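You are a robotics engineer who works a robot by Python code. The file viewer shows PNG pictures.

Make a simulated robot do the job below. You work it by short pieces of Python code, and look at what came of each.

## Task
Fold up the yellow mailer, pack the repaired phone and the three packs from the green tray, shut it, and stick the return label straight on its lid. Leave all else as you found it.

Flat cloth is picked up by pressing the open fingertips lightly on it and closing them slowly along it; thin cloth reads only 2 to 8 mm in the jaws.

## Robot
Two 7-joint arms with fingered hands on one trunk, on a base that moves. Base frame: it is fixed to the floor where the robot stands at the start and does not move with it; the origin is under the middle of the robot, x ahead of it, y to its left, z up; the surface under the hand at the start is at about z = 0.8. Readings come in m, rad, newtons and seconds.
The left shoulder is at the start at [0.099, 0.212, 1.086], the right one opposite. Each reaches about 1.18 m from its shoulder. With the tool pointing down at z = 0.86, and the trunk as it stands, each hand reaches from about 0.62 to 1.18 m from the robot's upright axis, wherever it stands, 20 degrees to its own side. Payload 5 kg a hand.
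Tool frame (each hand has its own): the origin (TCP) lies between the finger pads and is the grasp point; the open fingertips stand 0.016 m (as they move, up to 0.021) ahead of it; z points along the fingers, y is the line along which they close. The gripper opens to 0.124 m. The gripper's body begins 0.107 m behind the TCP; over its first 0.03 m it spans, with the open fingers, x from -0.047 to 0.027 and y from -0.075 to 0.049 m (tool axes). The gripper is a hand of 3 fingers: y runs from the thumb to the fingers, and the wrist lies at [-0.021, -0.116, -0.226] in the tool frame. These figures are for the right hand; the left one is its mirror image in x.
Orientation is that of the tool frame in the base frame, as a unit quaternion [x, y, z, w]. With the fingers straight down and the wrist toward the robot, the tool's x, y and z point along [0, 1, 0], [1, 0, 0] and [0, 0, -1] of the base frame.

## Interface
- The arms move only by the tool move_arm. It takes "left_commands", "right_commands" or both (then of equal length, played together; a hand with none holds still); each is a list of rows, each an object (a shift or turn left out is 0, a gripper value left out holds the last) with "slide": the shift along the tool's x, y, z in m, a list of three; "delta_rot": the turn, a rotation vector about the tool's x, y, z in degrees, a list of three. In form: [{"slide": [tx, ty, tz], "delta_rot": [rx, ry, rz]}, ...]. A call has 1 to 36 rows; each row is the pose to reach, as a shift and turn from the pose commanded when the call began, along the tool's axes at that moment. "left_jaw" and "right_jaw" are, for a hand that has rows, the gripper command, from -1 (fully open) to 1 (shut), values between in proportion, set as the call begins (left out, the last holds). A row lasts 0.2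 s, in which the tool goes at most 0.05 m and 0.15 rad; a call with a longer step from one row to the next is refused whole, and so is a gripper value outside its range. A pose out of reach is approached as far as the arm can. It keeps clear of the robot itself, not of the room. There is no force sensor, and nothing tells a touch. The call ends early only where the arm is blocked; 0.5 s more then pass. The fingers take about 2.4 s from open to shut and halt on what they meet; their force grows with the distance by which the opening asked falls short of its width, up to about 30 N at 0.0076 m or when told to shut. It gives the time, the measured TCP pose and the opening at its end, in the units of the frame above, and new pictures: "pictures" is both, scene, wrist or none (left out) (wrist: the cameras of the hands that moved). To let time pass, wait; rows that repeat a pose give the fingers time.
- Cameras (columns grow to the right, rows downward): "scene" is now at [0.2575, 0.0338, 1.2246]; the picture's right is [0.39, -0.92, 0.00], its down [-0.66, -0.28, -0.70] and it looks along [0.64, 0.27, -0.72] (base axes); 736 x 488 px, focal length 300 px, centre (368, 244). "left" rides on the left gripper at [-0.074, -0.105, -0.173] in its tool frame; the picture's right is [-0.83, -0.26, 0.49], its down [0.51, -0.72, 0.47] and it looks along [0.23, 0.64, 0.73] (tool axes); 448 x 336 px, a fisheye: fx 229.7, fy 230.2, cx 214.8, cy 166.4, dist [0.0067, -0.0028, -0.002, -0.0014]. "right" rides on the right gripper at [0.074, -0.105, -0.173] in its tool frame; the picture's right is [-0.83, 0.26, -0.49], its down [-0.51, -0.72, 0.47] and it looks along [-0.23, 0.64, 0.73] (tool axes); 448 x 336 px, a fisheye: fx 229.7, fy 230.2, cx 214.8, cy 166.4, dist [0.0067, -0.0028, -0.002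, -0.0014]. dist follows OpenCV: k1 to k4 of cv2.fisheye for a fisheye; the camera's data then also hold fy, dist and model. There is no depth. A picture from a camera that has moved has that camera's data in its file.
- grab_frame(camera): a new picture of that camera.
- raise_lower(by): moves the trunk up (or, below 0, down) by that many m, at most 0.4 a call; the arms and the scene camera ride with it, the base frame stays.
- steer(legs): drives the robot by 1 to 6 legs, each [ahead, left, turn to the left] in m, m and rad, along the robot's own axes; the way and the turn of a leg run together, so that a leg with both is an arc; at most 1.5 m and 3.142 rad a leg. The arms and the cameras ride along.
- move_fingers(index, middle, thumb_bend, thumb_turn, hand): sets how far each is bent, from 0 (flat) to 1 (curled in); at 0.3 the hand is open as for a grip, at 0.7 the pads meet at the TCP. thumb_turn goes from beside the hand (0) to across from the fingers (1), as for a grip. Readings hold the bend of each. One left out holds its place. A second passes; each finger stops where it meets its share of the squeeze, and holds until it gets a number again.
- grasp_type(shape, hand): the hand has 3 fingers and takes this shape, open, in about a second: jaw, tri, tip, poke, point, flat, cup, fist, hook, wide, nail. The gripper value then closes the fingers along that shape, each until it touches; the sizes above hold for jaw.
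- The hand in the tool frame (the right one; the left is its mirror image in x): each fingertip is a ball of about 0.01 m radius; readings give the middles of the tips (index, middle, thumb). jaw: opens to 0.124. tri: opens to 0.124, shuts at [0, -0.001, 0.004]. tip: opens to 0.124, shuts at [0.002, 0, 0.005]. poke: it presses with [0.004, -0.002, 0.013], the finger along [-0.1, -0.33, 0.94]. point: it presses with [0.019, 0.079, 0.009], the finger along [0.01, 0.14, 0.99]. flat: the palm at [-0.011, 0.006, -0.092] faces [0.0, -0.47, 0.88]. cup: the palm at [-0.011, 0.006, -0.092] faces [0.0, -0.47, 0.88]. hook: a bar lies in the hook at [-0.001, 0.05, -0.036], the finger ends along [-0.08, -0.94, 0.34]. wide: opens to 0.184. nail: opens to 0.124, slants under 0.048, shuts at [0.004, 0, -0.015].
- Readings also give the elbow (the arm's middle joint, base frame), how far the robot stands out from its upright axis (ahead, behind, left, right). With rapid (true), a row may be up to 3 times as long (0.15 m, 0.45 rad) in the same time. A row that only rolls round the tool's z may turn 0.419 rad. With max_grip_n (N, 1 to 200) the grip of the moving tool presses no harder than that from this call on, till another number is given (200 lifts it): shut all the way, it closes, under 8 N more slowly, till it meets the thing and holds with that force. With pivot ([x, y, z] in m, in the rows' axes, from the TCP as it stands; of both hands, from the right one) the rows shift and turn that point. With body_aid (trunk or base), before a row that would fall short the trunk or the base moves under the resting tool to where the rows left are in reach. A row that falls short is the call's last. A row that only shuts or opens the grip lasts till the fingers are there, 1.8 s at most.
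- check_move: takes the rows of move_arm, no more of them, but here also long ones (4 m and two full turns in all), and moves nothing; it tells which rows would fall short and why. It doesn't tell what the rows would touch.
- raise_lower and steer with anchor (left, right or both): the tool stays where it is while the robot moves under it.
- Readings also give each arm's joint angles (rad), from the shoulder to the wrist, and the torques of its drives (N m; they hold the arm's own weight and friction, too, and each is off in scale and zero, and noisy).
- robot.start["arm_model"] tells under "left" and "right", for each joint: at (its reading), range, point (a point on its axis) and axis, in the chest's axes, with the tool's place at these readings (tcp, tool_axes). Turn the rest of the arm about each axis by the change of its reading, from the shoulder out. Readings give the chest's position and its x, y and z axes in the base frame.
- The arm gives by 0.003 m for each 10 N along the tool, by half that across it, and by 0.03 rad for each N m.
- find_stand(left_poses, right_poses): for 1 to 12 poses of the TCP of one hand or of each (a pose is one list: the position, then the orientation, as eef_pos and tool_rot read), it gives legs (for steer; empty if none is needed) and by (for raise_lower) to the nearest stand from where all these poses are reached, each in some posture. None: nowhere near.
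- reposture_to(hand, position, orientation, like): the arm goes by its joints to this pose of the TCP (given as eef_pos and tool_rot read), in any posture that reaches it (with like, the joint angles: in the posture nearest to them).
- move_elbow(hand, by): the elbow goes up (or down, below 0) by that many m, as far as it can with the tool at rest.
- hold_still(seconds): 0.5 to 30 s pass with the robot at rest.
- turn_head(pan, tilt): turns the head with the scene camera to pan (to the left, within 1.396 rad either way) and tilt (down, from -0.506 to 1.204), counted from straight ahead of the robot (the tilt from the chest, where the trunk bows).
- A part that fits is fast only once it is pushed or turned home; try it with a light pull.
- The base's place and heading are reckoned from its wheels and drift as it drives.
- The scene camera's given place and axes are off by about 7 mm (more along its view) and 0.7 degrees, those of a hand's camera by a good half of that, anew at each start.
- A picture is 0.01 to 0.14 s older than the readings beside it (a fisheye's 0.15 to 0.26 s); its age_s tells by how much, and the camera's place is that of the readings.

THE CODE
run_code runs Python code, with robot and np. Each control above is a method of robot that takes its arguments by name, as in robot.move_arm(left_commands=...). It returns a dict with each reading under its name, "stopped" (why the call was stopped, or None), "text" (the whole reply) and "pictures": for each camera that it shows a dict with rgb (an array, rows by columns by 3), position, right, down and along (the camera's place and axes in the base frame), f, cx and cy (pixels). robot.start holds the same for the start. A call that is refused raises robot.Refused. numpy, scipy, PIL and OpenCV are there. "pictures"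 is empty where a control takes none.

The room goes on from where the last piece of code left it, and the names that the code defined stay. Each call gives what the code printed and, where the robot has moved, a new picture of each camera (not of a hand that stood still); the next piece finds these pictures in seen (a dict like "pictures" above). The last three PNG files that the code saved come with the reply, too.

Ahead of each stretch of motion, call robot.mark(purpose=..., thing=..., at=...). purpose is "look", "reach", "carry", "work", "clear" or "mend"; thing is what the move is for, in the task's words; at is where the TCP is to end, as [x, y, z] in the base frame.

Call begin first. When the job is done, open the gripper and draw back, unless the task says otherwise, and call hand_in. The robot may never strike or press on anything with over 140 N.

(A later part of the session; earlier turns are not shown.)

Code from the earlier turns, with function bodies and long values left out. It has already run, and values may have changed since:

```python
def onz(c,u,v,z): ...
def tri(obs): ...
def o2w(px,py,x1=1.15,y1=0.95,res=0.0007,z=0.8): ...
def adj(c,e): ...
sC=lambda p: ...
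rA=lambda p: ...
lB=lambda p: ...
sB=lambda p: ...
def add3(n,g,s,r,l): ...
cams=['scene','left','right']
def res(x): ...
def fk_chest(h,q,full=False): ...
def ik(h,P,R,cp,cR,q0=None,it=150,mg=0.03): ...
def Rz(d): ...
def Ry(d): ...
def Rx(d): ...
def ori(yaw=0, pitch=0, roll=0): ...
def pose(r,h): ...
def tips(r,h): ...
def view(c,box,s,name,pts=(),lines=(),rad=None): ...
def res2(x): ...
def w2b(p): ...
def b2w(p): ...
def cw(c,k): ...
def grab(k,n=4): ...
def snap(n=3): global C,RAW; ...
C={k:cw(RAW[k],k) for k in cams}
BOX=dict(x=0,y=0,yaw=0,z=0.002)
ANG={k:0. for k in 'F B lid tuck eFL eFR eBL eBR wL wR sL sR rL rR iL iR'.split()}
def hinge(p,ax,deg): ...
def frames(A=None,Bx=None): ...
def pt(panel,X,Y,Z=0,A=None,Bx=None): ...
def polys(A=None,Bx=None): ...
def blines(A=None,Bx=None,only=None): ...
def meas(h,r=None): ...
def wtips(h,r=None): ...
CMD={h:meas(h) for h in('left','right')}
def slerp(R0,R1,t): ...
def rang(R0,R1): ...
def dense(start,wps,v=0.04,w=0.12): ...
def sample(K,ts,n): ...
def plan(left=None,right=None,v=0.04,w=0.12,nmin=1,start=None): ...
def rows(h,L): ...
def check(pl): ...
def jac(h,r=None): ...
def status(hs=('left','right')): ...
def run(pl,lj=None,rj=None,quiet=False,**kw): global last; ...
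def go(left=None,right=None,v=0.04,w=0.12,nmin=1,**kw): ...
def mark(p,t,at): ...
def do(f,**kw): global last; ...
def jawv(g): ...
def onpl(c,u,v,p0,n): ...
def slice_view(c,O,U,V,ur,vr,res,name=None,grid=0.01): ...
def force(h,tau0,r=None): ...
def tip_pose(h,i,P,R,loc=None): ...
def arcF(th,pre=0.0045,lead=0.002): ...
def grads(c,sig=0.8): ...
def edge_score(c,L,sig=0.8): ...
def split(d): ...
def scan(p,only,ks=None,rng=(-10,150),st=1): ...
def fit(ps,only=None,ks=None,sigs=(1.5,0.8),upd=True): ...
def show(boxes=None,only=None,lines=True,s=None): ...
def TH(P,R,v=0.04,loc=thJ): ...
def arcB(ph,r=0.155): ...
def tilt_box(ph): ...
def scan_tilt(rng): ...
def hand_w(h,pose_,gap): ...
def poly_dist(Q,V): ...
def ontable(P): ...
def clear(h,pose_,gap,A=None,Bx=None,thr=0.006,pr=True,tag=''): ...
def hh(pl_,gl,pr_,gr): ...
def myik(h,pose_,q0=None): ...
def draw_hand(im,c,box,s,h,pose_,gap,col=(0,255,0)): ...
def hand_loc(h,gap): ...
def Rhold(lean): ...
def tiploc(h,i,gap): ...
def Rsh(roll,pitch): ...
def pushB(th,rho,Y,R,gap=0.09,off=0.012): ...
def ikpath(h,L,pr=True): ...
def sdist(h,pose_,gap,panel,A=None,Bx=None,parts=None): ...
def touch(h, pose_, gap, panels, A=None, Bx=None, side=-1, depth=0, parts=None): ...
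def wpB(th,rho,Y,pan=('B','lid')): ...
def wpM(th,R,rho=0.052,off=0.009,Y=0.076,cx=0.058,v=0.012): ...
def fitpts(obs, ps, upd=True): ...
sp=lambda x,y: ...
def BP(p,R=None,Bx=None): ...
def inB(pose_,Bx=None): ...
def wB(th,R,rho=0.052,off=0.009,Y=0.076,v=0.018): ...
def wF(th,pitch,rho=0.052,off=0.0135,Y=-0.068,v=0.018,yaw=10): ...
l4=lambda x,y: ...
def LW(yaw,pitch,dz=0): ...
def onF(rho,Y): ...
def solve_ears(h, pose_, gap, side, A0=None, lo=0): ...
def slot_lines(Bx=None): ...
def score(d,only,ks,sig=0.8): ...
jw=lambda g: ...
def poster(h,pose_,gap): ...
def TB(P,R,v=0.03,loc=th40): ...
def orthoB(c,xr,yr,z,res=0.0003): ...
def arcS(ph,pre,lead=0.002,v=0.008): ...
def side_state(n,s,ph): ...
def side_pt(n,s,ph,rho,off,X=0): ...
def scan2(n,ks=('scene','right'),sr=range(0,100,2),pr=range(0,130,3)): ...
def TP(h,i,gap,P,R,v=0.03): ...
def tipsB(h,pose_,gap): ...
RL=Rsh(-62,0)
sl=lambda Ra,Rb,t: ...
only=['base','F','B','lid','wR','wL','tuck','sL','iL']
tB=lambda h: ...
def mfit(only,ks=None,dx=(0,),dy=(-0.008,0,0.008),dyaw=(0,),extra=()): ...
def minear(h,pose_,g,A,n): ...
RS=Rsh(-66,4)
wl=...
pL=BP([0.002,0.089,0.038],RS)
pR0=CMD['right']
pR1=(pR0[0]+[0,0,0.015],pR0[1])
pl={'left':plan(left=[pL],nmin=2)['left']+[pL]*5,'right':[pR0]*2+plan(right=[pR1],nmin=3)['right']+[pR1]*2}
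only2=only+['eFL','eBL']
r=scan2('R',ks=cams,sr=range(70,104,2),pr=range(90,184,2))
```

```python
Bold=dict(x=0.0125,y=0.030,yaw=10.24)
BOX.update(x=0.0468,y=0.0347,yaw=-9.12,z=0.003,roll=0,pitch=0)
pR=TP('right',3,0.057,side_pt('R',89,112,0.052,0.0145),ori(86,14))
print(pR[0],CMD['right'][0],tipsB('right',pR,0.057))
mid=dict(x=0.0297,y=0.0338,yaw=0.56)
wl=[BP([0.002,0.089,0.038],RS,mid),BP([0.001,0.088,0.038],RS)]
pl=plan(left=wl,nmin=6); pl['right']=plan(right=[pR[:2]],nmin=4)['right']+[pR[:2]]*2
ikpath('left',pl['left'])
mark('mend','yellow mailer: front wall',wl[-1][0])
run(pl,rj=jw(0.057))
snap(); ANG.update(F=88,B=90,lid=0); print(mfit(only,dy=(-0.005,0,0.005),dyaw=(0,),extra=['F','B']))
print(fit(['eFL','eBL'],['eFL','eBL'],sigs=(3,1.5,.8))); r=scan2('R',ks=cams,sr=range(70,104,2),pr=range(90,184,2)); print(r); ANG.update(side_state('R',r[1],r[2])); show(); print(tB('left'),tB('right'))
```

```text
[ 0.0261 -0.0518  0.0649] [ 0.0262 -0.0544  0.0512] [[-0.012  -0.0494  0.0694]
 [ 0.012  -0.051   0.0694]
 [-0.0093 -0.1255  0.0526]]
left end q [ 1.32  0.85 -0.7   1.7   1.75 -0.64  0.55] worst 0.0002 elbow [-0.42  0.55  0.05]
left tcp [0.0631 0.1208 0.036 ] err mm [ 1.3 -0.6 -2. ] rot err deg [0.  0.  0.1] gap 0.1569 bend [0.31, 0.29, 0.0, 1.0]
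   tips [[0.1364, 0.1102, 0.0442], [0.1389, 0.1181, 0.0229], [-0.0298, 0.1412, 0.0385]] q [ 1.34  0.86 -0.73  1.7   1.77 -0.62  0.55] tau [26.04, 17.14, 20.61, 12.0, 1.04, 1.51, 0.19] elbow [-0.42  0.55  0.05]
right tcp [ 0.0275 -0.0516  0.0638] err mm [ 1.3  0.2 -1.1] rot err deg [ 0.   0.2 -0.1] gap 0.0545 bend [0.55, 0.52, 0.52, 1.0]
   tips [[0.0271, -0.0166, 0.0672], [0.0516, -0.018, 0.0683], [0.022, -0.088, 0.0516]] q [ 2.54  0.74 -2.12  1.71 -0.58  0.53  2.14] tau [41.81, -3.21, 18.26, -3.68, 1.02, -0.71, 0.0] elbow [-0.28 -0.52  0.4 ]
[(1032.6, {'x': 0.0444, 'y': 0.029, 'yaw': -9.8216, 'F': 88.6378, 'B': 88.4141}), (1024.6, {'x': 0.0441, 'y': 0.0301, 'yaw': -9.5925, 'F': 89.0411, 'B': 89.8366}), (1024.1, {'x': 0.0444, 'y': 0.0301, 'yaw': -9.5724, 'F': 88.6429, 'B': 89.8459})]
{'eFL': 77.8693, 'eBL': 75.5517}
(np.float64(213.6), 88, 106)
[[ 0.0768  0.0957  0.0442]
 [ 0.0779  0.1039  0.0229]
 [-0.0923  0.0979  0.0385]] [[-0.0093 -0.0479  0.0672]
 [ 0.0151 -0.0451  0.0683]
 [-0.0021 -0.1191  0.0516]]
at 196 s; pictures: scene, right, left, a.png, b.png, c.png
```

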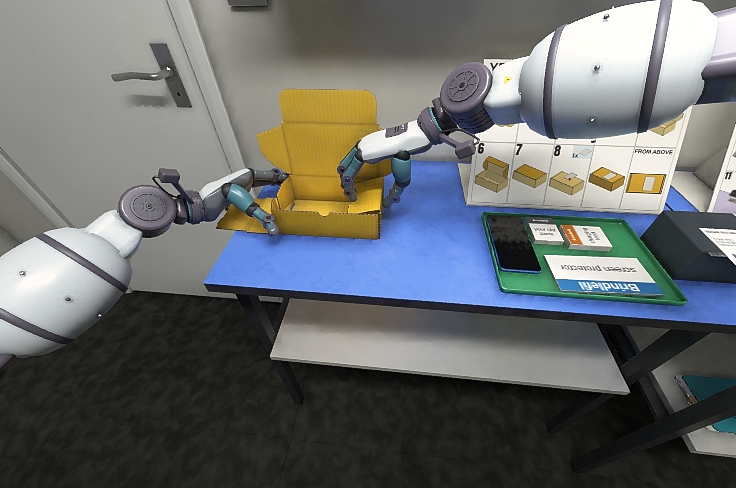

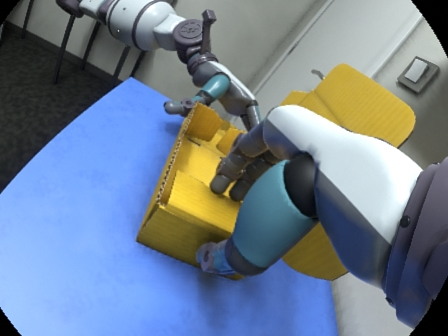

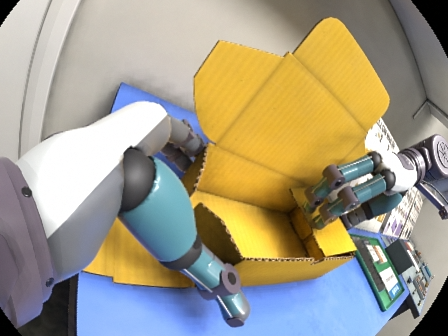

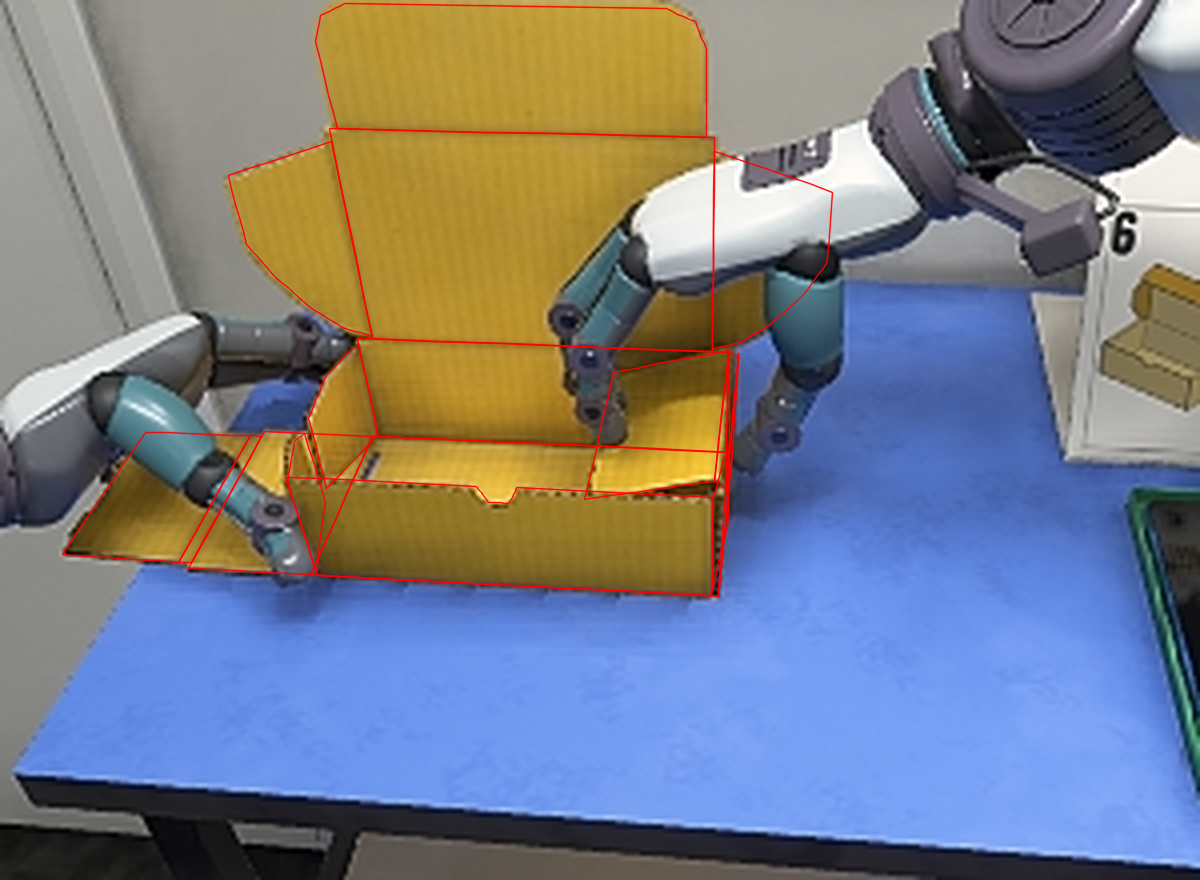

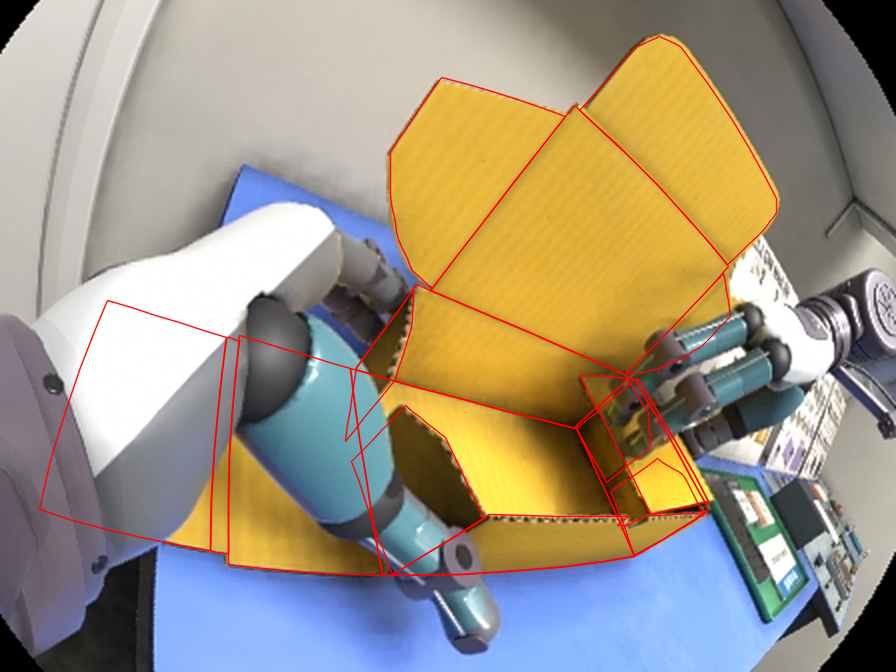

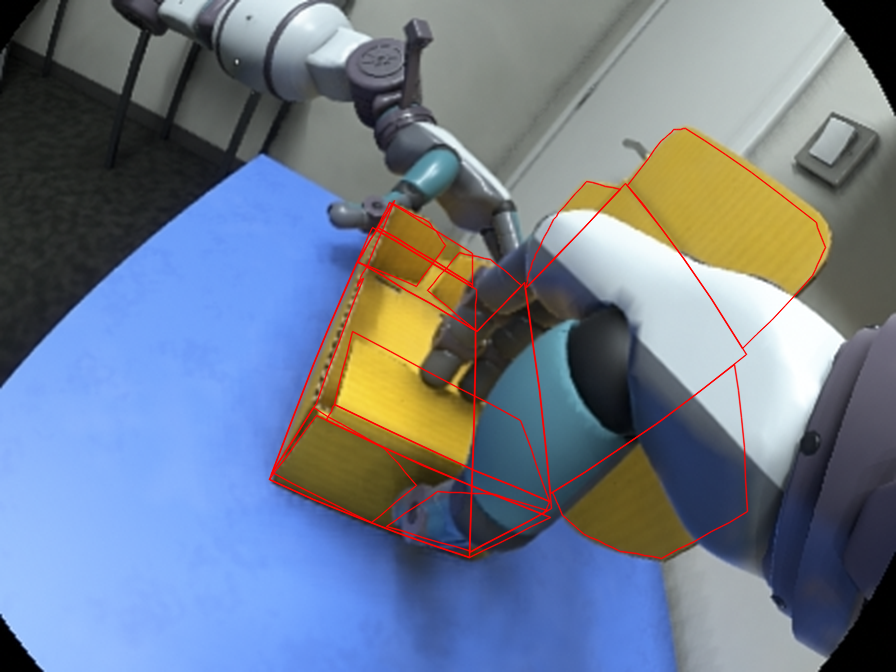

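```python
BOX.update(x=0.0443,y=0.0297,yaw=-9.65)
g=0.047
w1=TP('right',3,g,side_pt('R',90,132,0.049,0.0145),ori(87,14)); print(tipsB('right',w1,g).tolist())
w2=TP('right',3,0.032,side_pt('R',90,157,0.046,0.014),ori(88,14))
mark('work','yellow mailer: right inner wall',w2[0])
go(right=[(*w1[:2],0.007)],rj=jw(g),max_grip_n=20)
P,_=meas('right')
if abs(P[2]-CMD['right'][0][2])<0.003:
    go(right=[(*w2[:2],0.006)],rj=jw(0.032))
snap(); r=scan2('R',ks=cams,sr=range(76,104,2),pr=range(110,184,2)); print(r); ANG.update(side_state('R',r[1],r[2])); show(); print(tB('right'))
```

```text
[[-0.012, -0.0554, 0.0513], [0.012, -0.0566, 0.0513], [-0.0075, -0.1218, 0.0369]]
right tcp [ 0.0239 -0.0581  0.047 ] err mm [ 0.3 -0.3 -1. ] rot err deg [ 0.   0.2 -0.1] gap 0.0459 bend [0.58, 0.55, 0.55, 1.0]
   tips [[0.0216, -0.0291, 0.0494], [0.0457, -0.0295, 0.0513], [0.0175, -0.0887, 0.0355]] q [ 2.52  0.76 -2.12  1.71 -0.59  0.53  2.11] tau [41.45, -2.96, 18.81, -2.54, 0.98, -0.8, -0.03] elbow [-0.29 -0.52  0.39]
right tcp [ 0.0235 -0.0665  0.0355] err mm [ 0.4 -1.1  2. ] rot err deg [-0.3  0.  -0.1] gap 0.0306 bend [0.65, 0.62, 0.6, 1.0]
   tips [[0.0193, -0.0453, 0.0365], [0.0436, -0.0468, 0.0381], [0.0202, -0.0845, 0.029]] q [ 2.49  0.77 -2.11  1.7  -0.59  0.55  2.07] tau [39.55, -5.18, 17.09, -2.2, 0.88, -0.76, -0.07] elbow [-0.29 -0.52  0.37]
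(np.float64(174.4), 88, 182)
[[-0.0121 -0.0781  0.0365]
 [ 0.0121 -0.0756  0.0381]
 [-0.0047 -0.1166  0.029 ]]
at 198 s; pictures: scene, right, a.png, b.png, c.png
```

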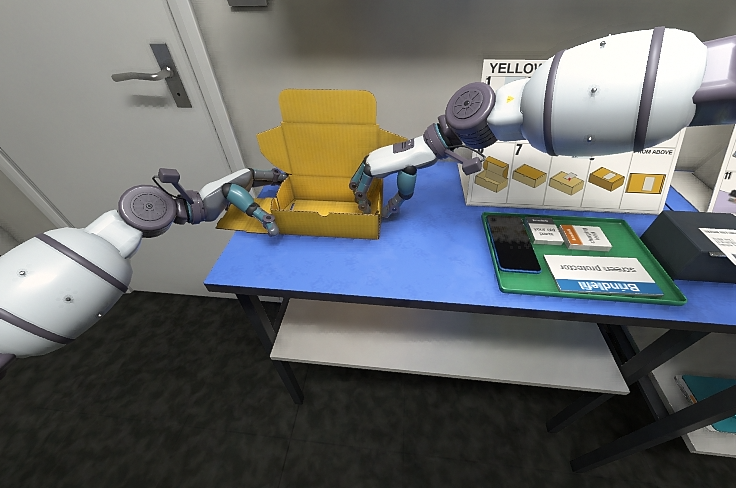

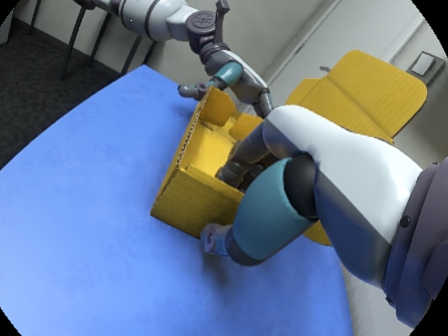

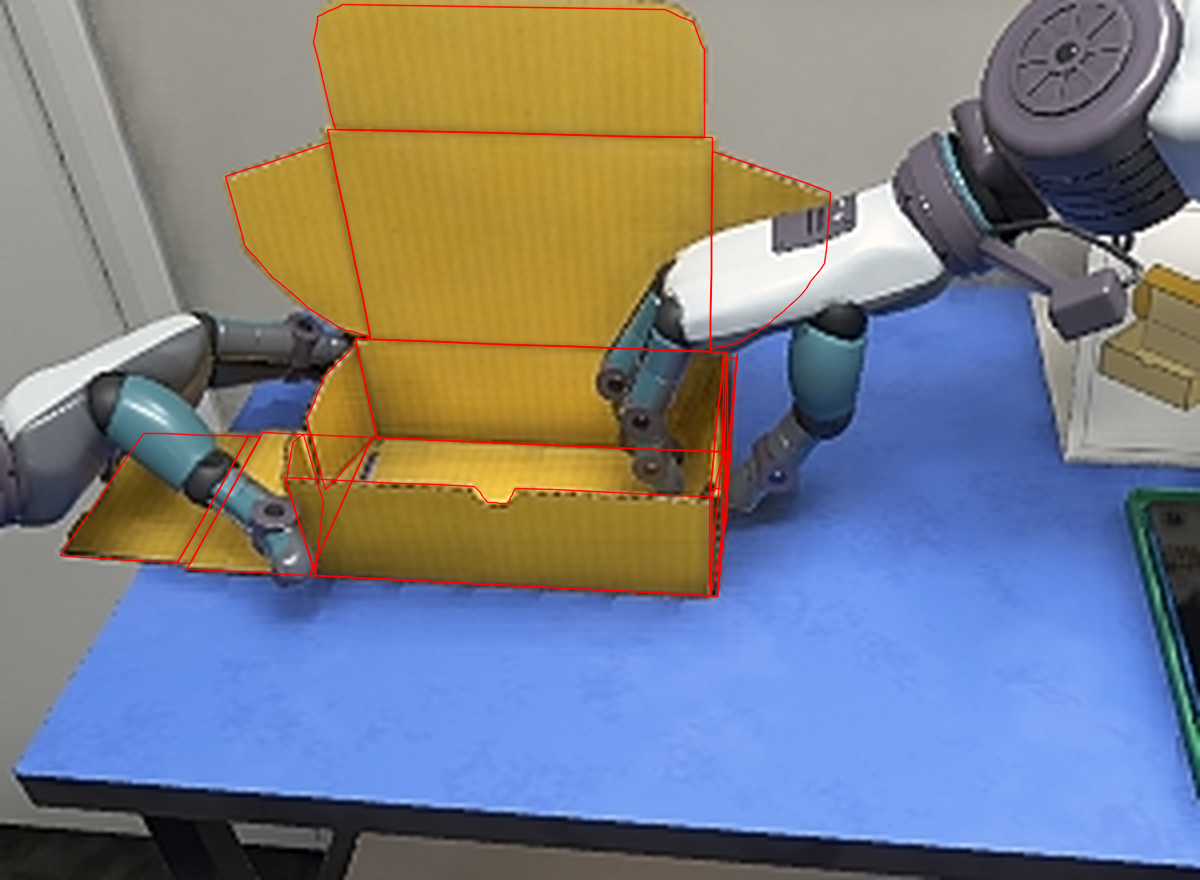

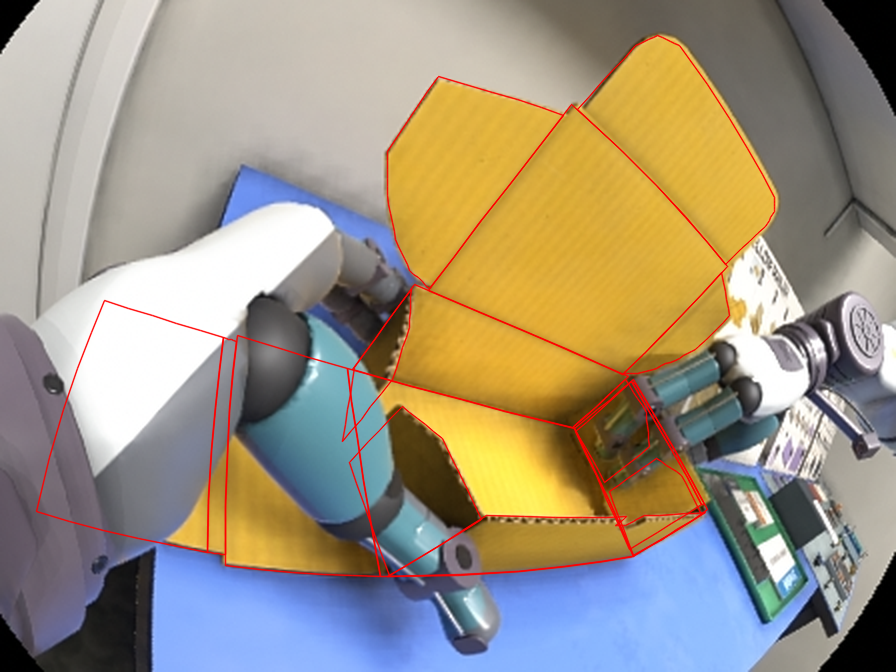

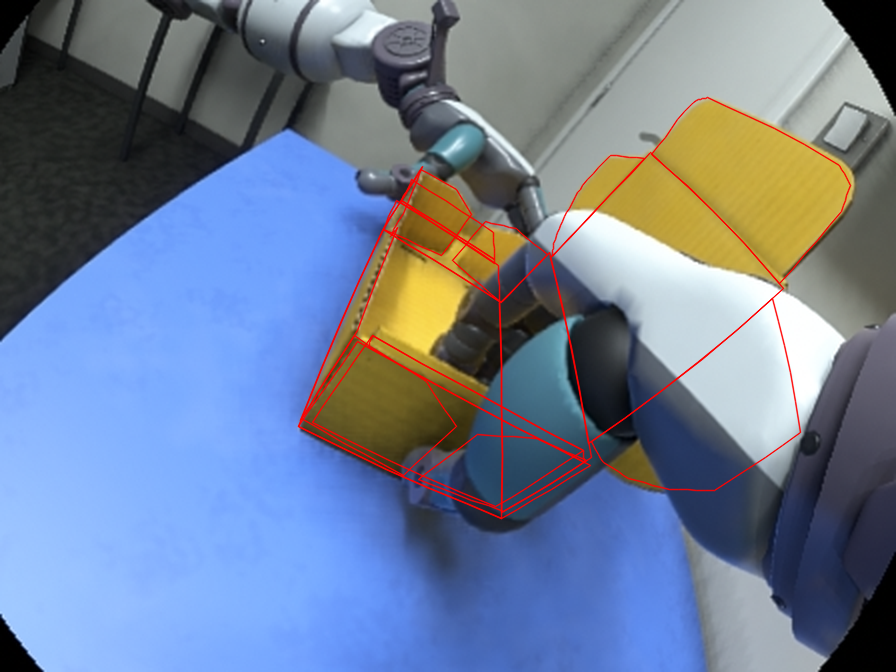

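```python
w3=TP('right',3,0.013,side_pt('R',90,180,0.044,0.0135),ori(89,10)); print(tipsB('right',w3,0.013).tolist())
mark('work','yellow mailer: right inner wall tabs',w3[0])
pl=plan(right=[w3[:2]],nmin=2); pl['right']+=[pl['right'][-1]]*3
run(pl,rj=1,max_grip_n=30)
snap(6); ANG.update(side_state('R',90,180)); print(tB('right'))
view(C['left'],(250,150,390,300),8,'a.png'); view(C['right'],(130,110,300,270),7,'b.png'); view(C['scene'],(320,160,420,250),11,'c.png')
```

```text
[[-0.012, -0.0878, 0.0265], [0.012, -0.0882, 0.0265], [-0.0046, -0.1214, 0.0226]]
right tcp [ 0.024  -0.0723  0.0306] err mm [1.6 1.1 2.1] rot err deg [-0.1 -0.  -0.3] gap 0.016 bend [0.69, 0.68, 0.65, 1.0]
   tips [[0.0174, -0.0561, 0.0289], [0.0416, -0.0602, 0.0296], [0.0216, -0.0828, 0.0273]] q [ 2.52  0.74 -2.15  1.69 -0.62  0.58  2.11] tau [38.2, -4.62, 14.7, -3.5, 0.42, -0.47, -0.24] elbow [-0.29 -0.52  0.39]
[[-0.0122 -0.0891  0.0289]
 [ 0.0124 -0.0891  0.0296]
 [-0.0035 -0.1147  0.0273]]
at 200 s; pictures: scene, right, a.png, b.png, c.png
```

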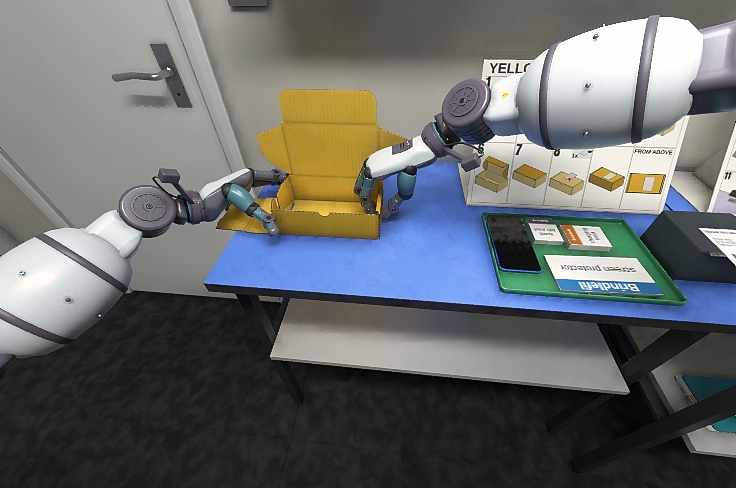

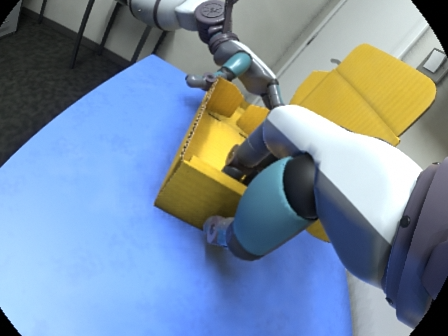

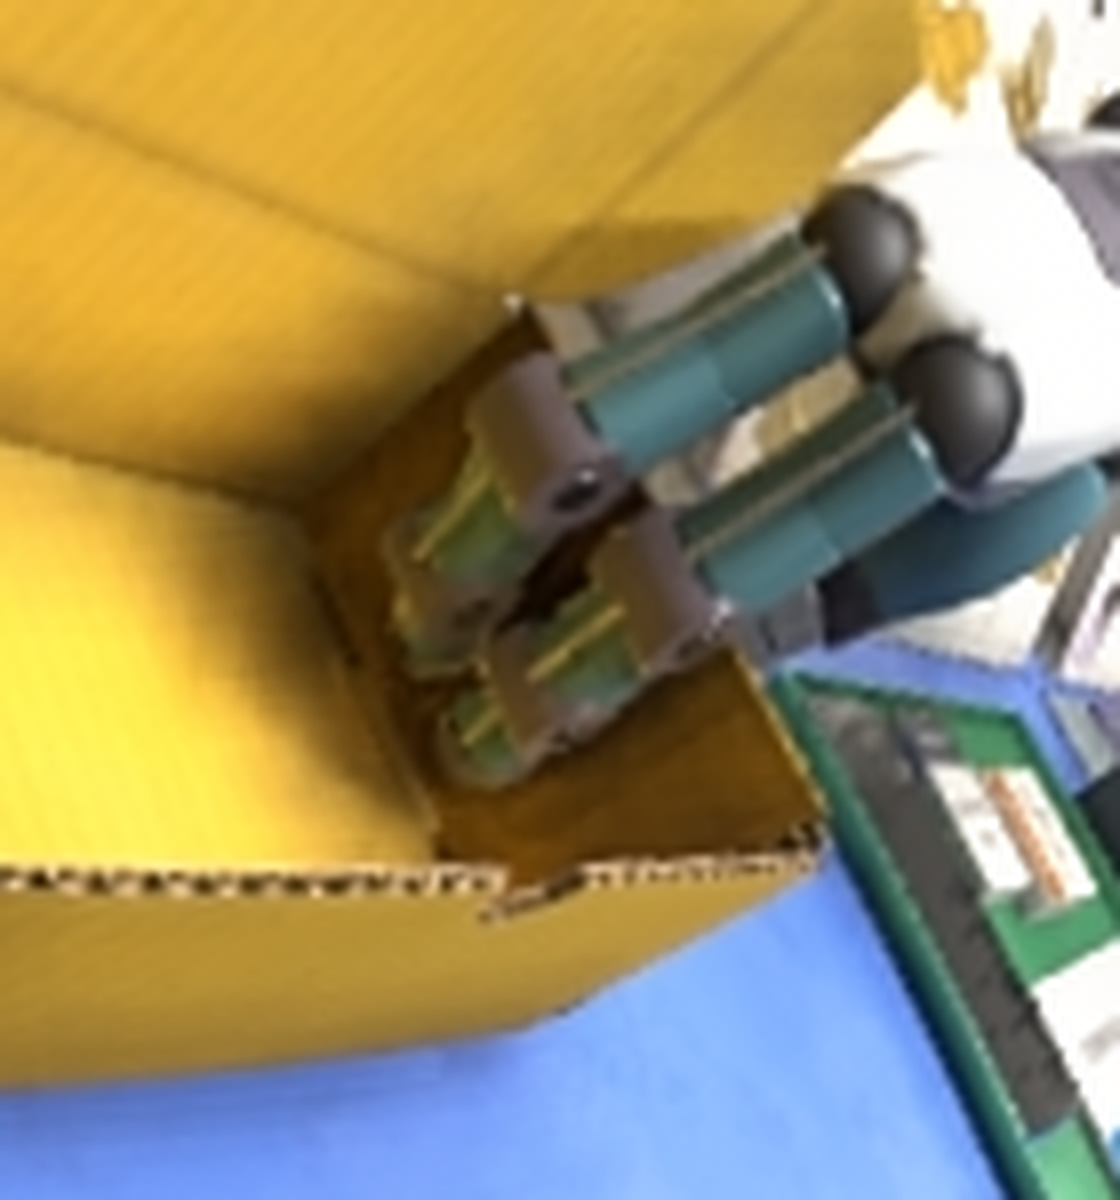

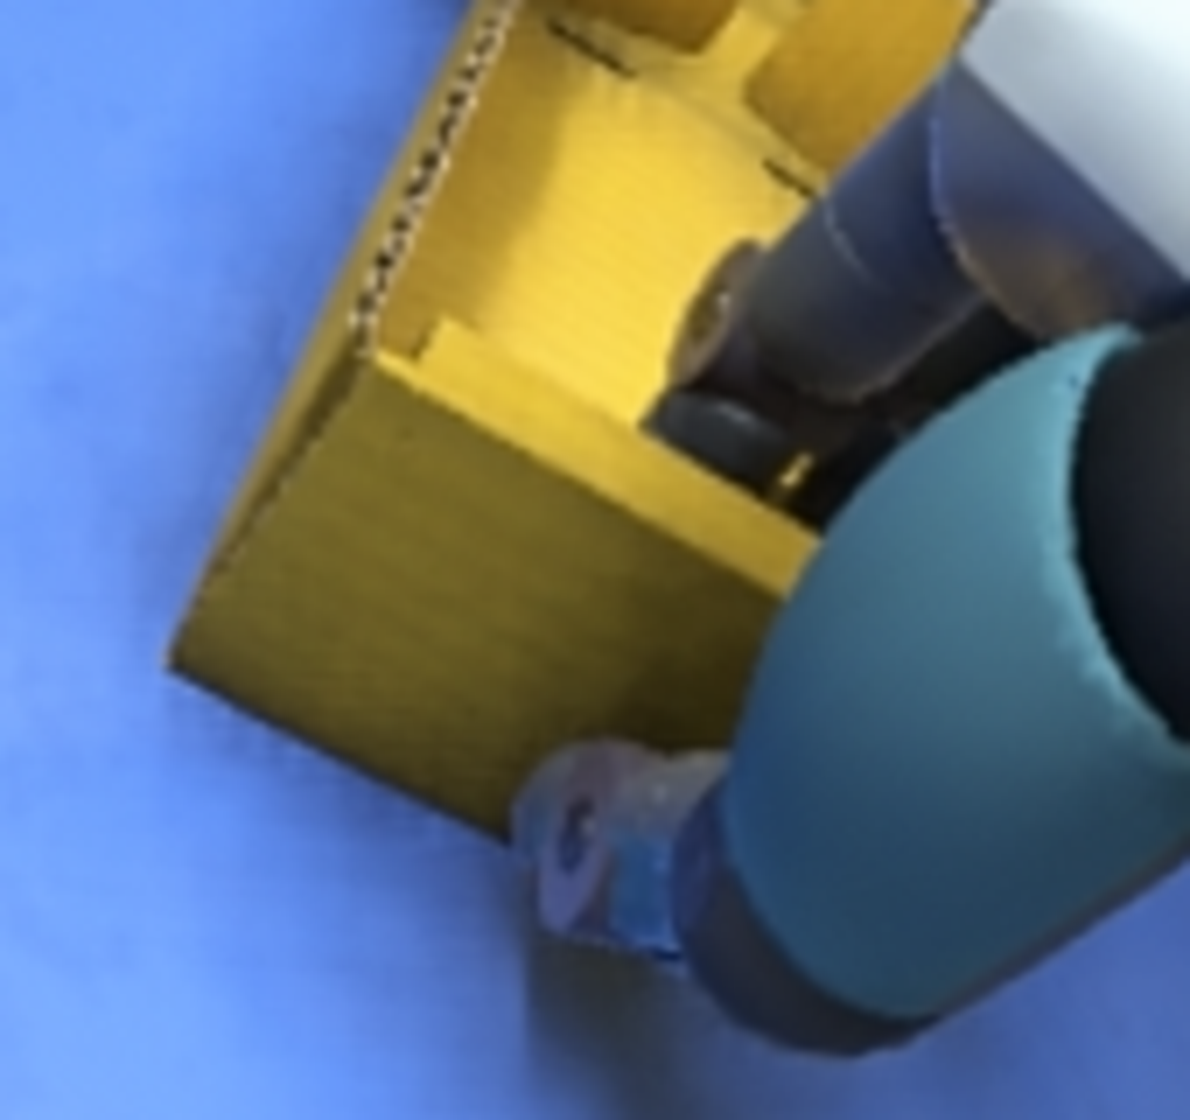

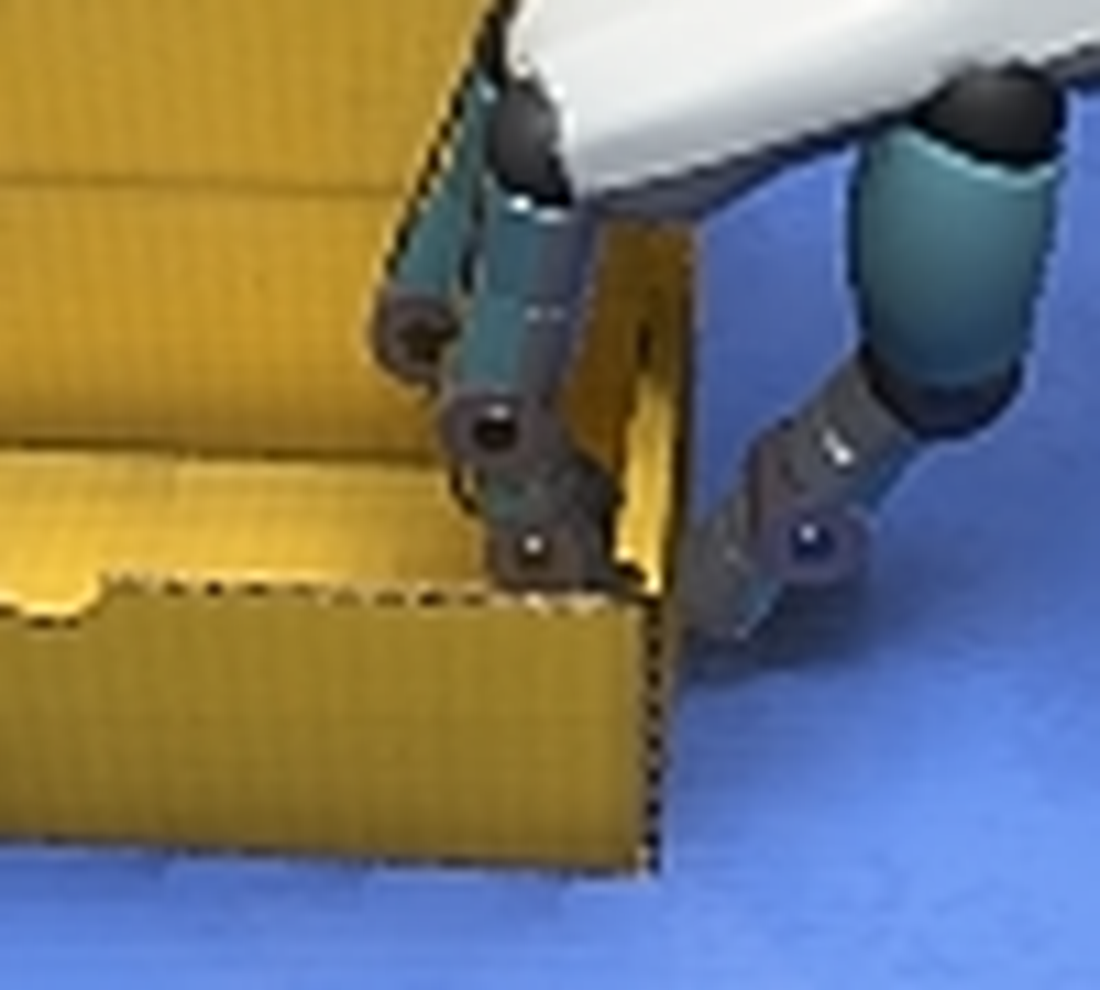

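```python
ANG.update(eFR=90,eBR=90)
g=0.105
for pit in (0,-4):
  for Yf in (-0.003,-0.008):
    p=TP('right',3,g,[0,Yf,0.013],ori(89,pit))
    print(pit,Yf,tipsB('right',p,g).tolist(),clear('right',p[:2],g,thr=0.012,pr=False),myik('right',p[:2])[0].round(2))
p=TP('right',3,g,[0,-0.006,0.021],ori(89,-3))
pl=plan(right=[p[:2]],nmin=7); check(pl)
mark('clear','yellow mailer: right wall',p[0])
run(pl,rj=jw(g),max_grip_n=200)
snap(6); print(tB('right')); print(mfit(only,dy=(0,),extra=['F','B'])); r=scan2('R',ks=cams,sr=range(76,104,2),pr=range(110,184,2)); print(r)
view(C['left'],(250,150,390,300),8,'a.png',lines=blines(only=['iR'])); view(C['right'],(100,110,300,290),6,'b.png'); view(C['scene'],(320,160,420,250),11,'c.png')
```

```text
0 -0.003 [[-0.012, -0.0028, 0.013], [0.012, -0.0032, 0.013], [-0.0062, -0.1285, 0.015]] ['ix3-base(in) 2', 'th3-eFR(out) 9', 'th3-eBR(out) 12', 'th1-sR(out) 1', 'th1-rR(out) 1', 'th1-iR(in) 10', 'th3-table 4'] [ 2.61  0.55 -2.27  1.64 -0.68  0.58  2.27]
0 -0.008 [[-0.012, -0.0078, 0.013], [0.012, -0.0082, 0.013], [-0.0062, -0.1335, 0.015]] ['ix3-base(in) 2', 'th1-sR(out) 5', 'th1-rR(out) 6', 'th3-table 4'] [ 2.61  0.56 -2.27  1.64 -0.68  0.59  2.27]
-4 -0.003 [[-0.012, -0.0028, 0.013], [0.012, -0.0032, 0.013], [-0.0062, -0.1281, 0.0238]] ['ix3-base(in) 2', 'th2-eFR(out) 8', 'th2-eBR(out) 11', 'th1-sR(out) 1', 'th1-rR(out) 1', 'th1-iR(in) 9', 'ix3-table 5'] [ 2.65  0.5  -2.3   1.62 -0.69  0.61  2.32]
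-4 -0.008 [[-0.012, -0.0078, 0.013], [0.012, -0.0082, 0.013], [-0.0062, -0.1331, 0.0238]] ['ix3-base(in) 2', 'th1-sR(out) 5', 'th1-rR(out) 6', 'ix3-table 5'] [ 2.65  0.51 -2.31  1.63 -0.69  0.62  2.32]
every row is in reach
right fingertips at the last pose, as now bent (base frame): [[0.677, 0.519, 0.825], [0.7, 0.527, 0.826], [0.691, 0.497, 0.829]]
right tcp [ 0.0289 -0.0381  0.0283] err mm [ 1.  -1.2 -1. ] rot err deg [ 0.1 -0.  -0.2] gap 0.1131 bend [0.41, 0.4, 0.38, 0.99]
   tips [[0.0304, 0.0167, 0.0202], [0.0537, 0.0132, 0.0203], [0.0154, -0.1048, 0.0308]] q [ 2.59  0.56 -2.19  1.63 -0.82  0.66  2.4 ] tau [44.94, -2.11, 16.96, -5.44, 0.81, -0.93, -0.11] elbow [-0.25 -0.45  0.42]
[[-0.0115 -0.0152  0.0202]
 [ 0.012  -0.0147  0.0203]
 [-0.0059 -0.1375  0.0308]]
[(1015.1, {'x': 0.0437, 'y': 0.029, 'yaw': -10.716, 'F': 90.051, 'B': 91.0916})]
(np.float64(187.2), 80, 176)
at 202 s; pictures: scene, right, a.png, b.png, c.png
```

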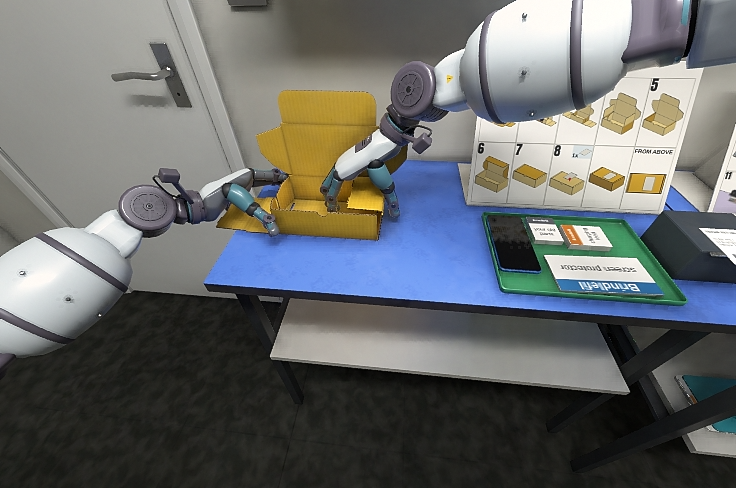

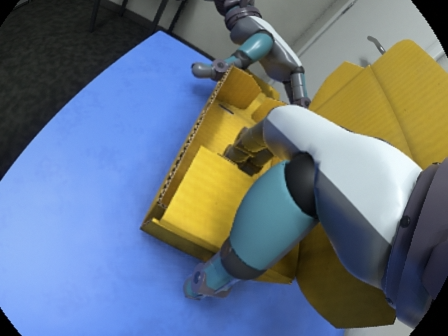

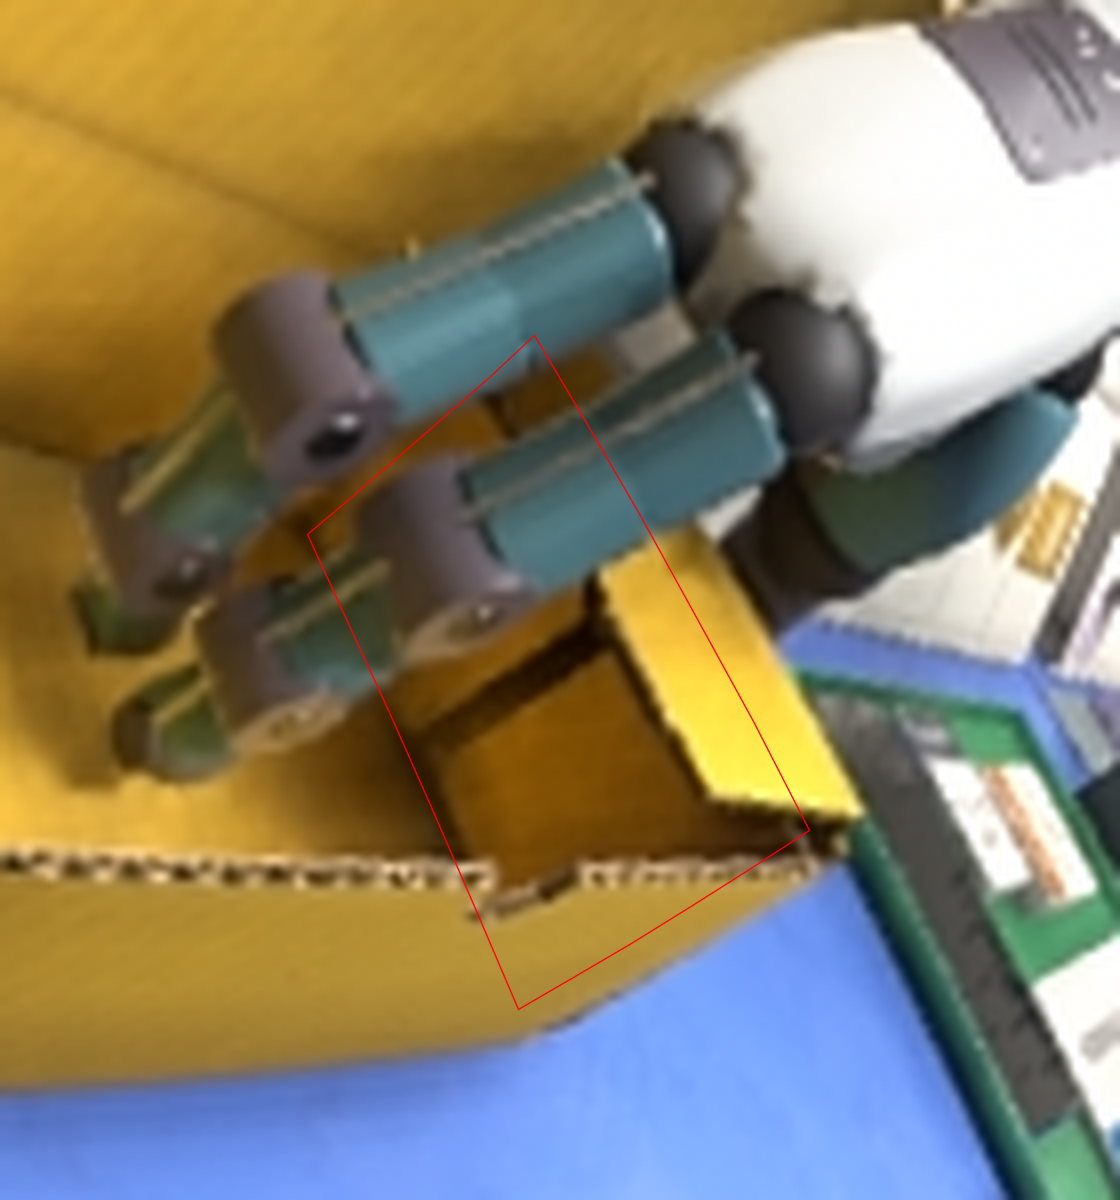

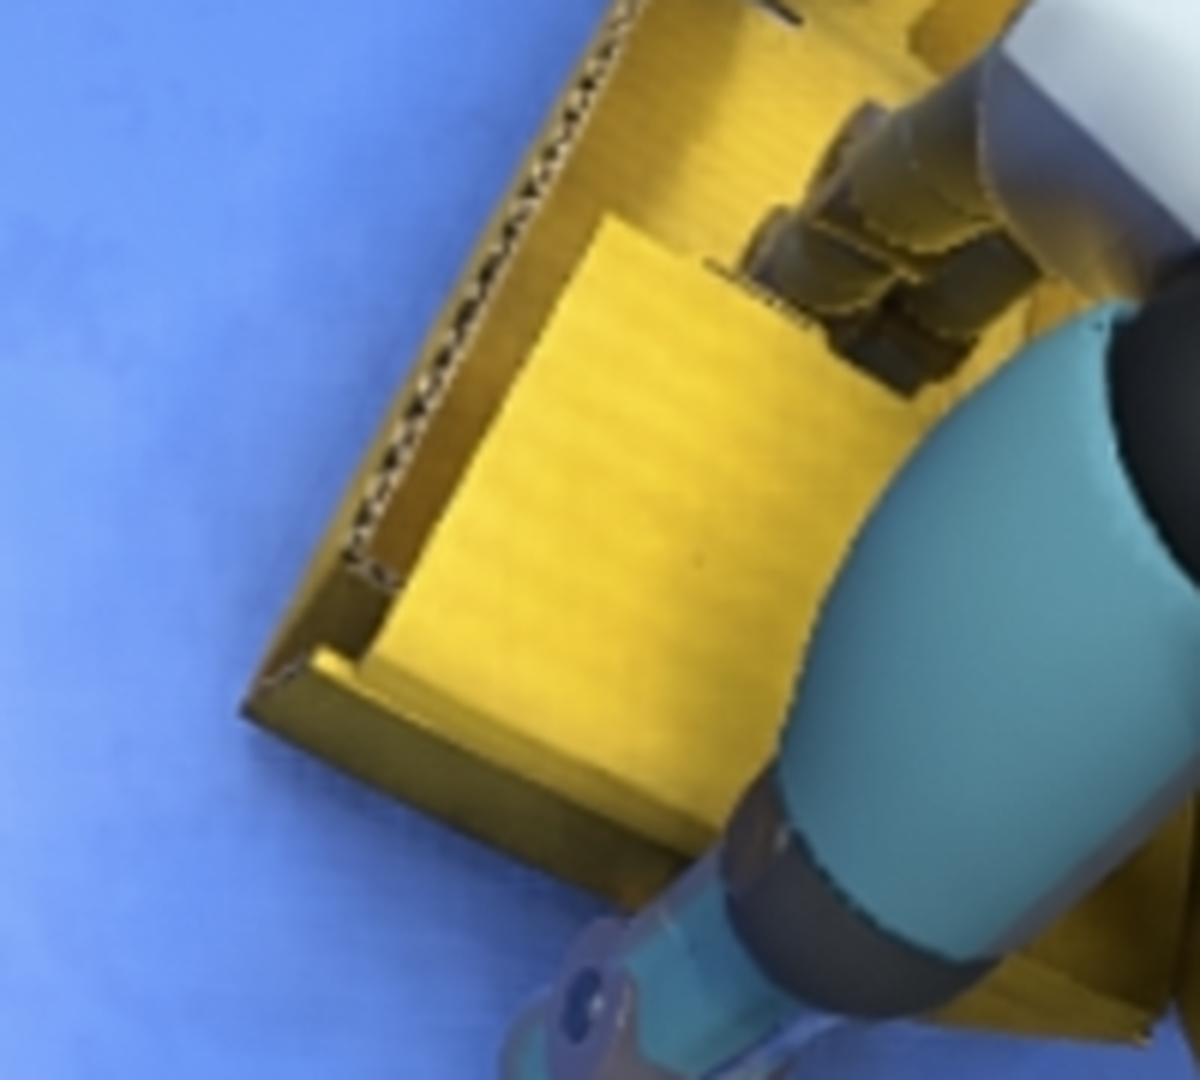

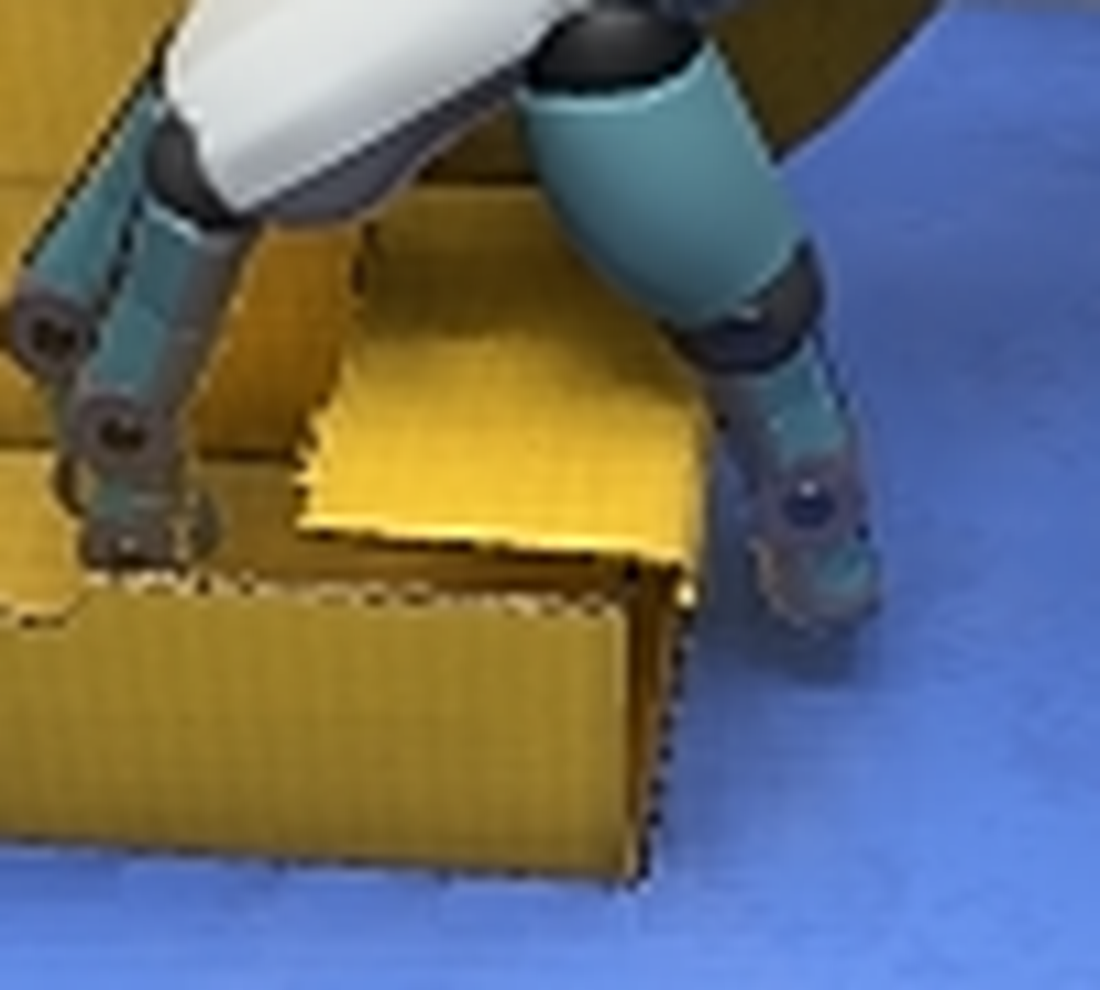

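```python
snap(8)
best=[]
for s in range(74,90,2):
  for r_ in range(0,80,8):
    for ph in range(84,116,3):
        best.append((round(float(score({'sR':s,'rR':r_,'iR':ph-r_},['sR','rR','iR'],cams,0.7)),1),s,r_,ph))
best.sort(reverse=True); print(best[:8])
_,s,r_,ph=best[0]; ANG.update(sR=s,rR=r_,iR=ph-r_)
view(C['right'],(125,190,215,270),13,'a.png',lines=blines(only=['sR','rR','iR']))
view(C['scene'],(360,195,400,235),26,'b.png',lines=blines(only=['sR','rR','iR']))
view(C['scene'],(590,70,670,145),14,'c.png')
```

```text
[(253.5, 84, 24, 96), (253.4, 82, 24, 99), (251.5, 82, 32, 99), (250.9, 84, 32, 96), (250.8, 82, 32, 96), (250.0, 86, 8, 96), (249.4, 84, 16, 96), (249.0, 82, 40, 96)]
at 202 s; pictures: a.png, b.png, c.png
```

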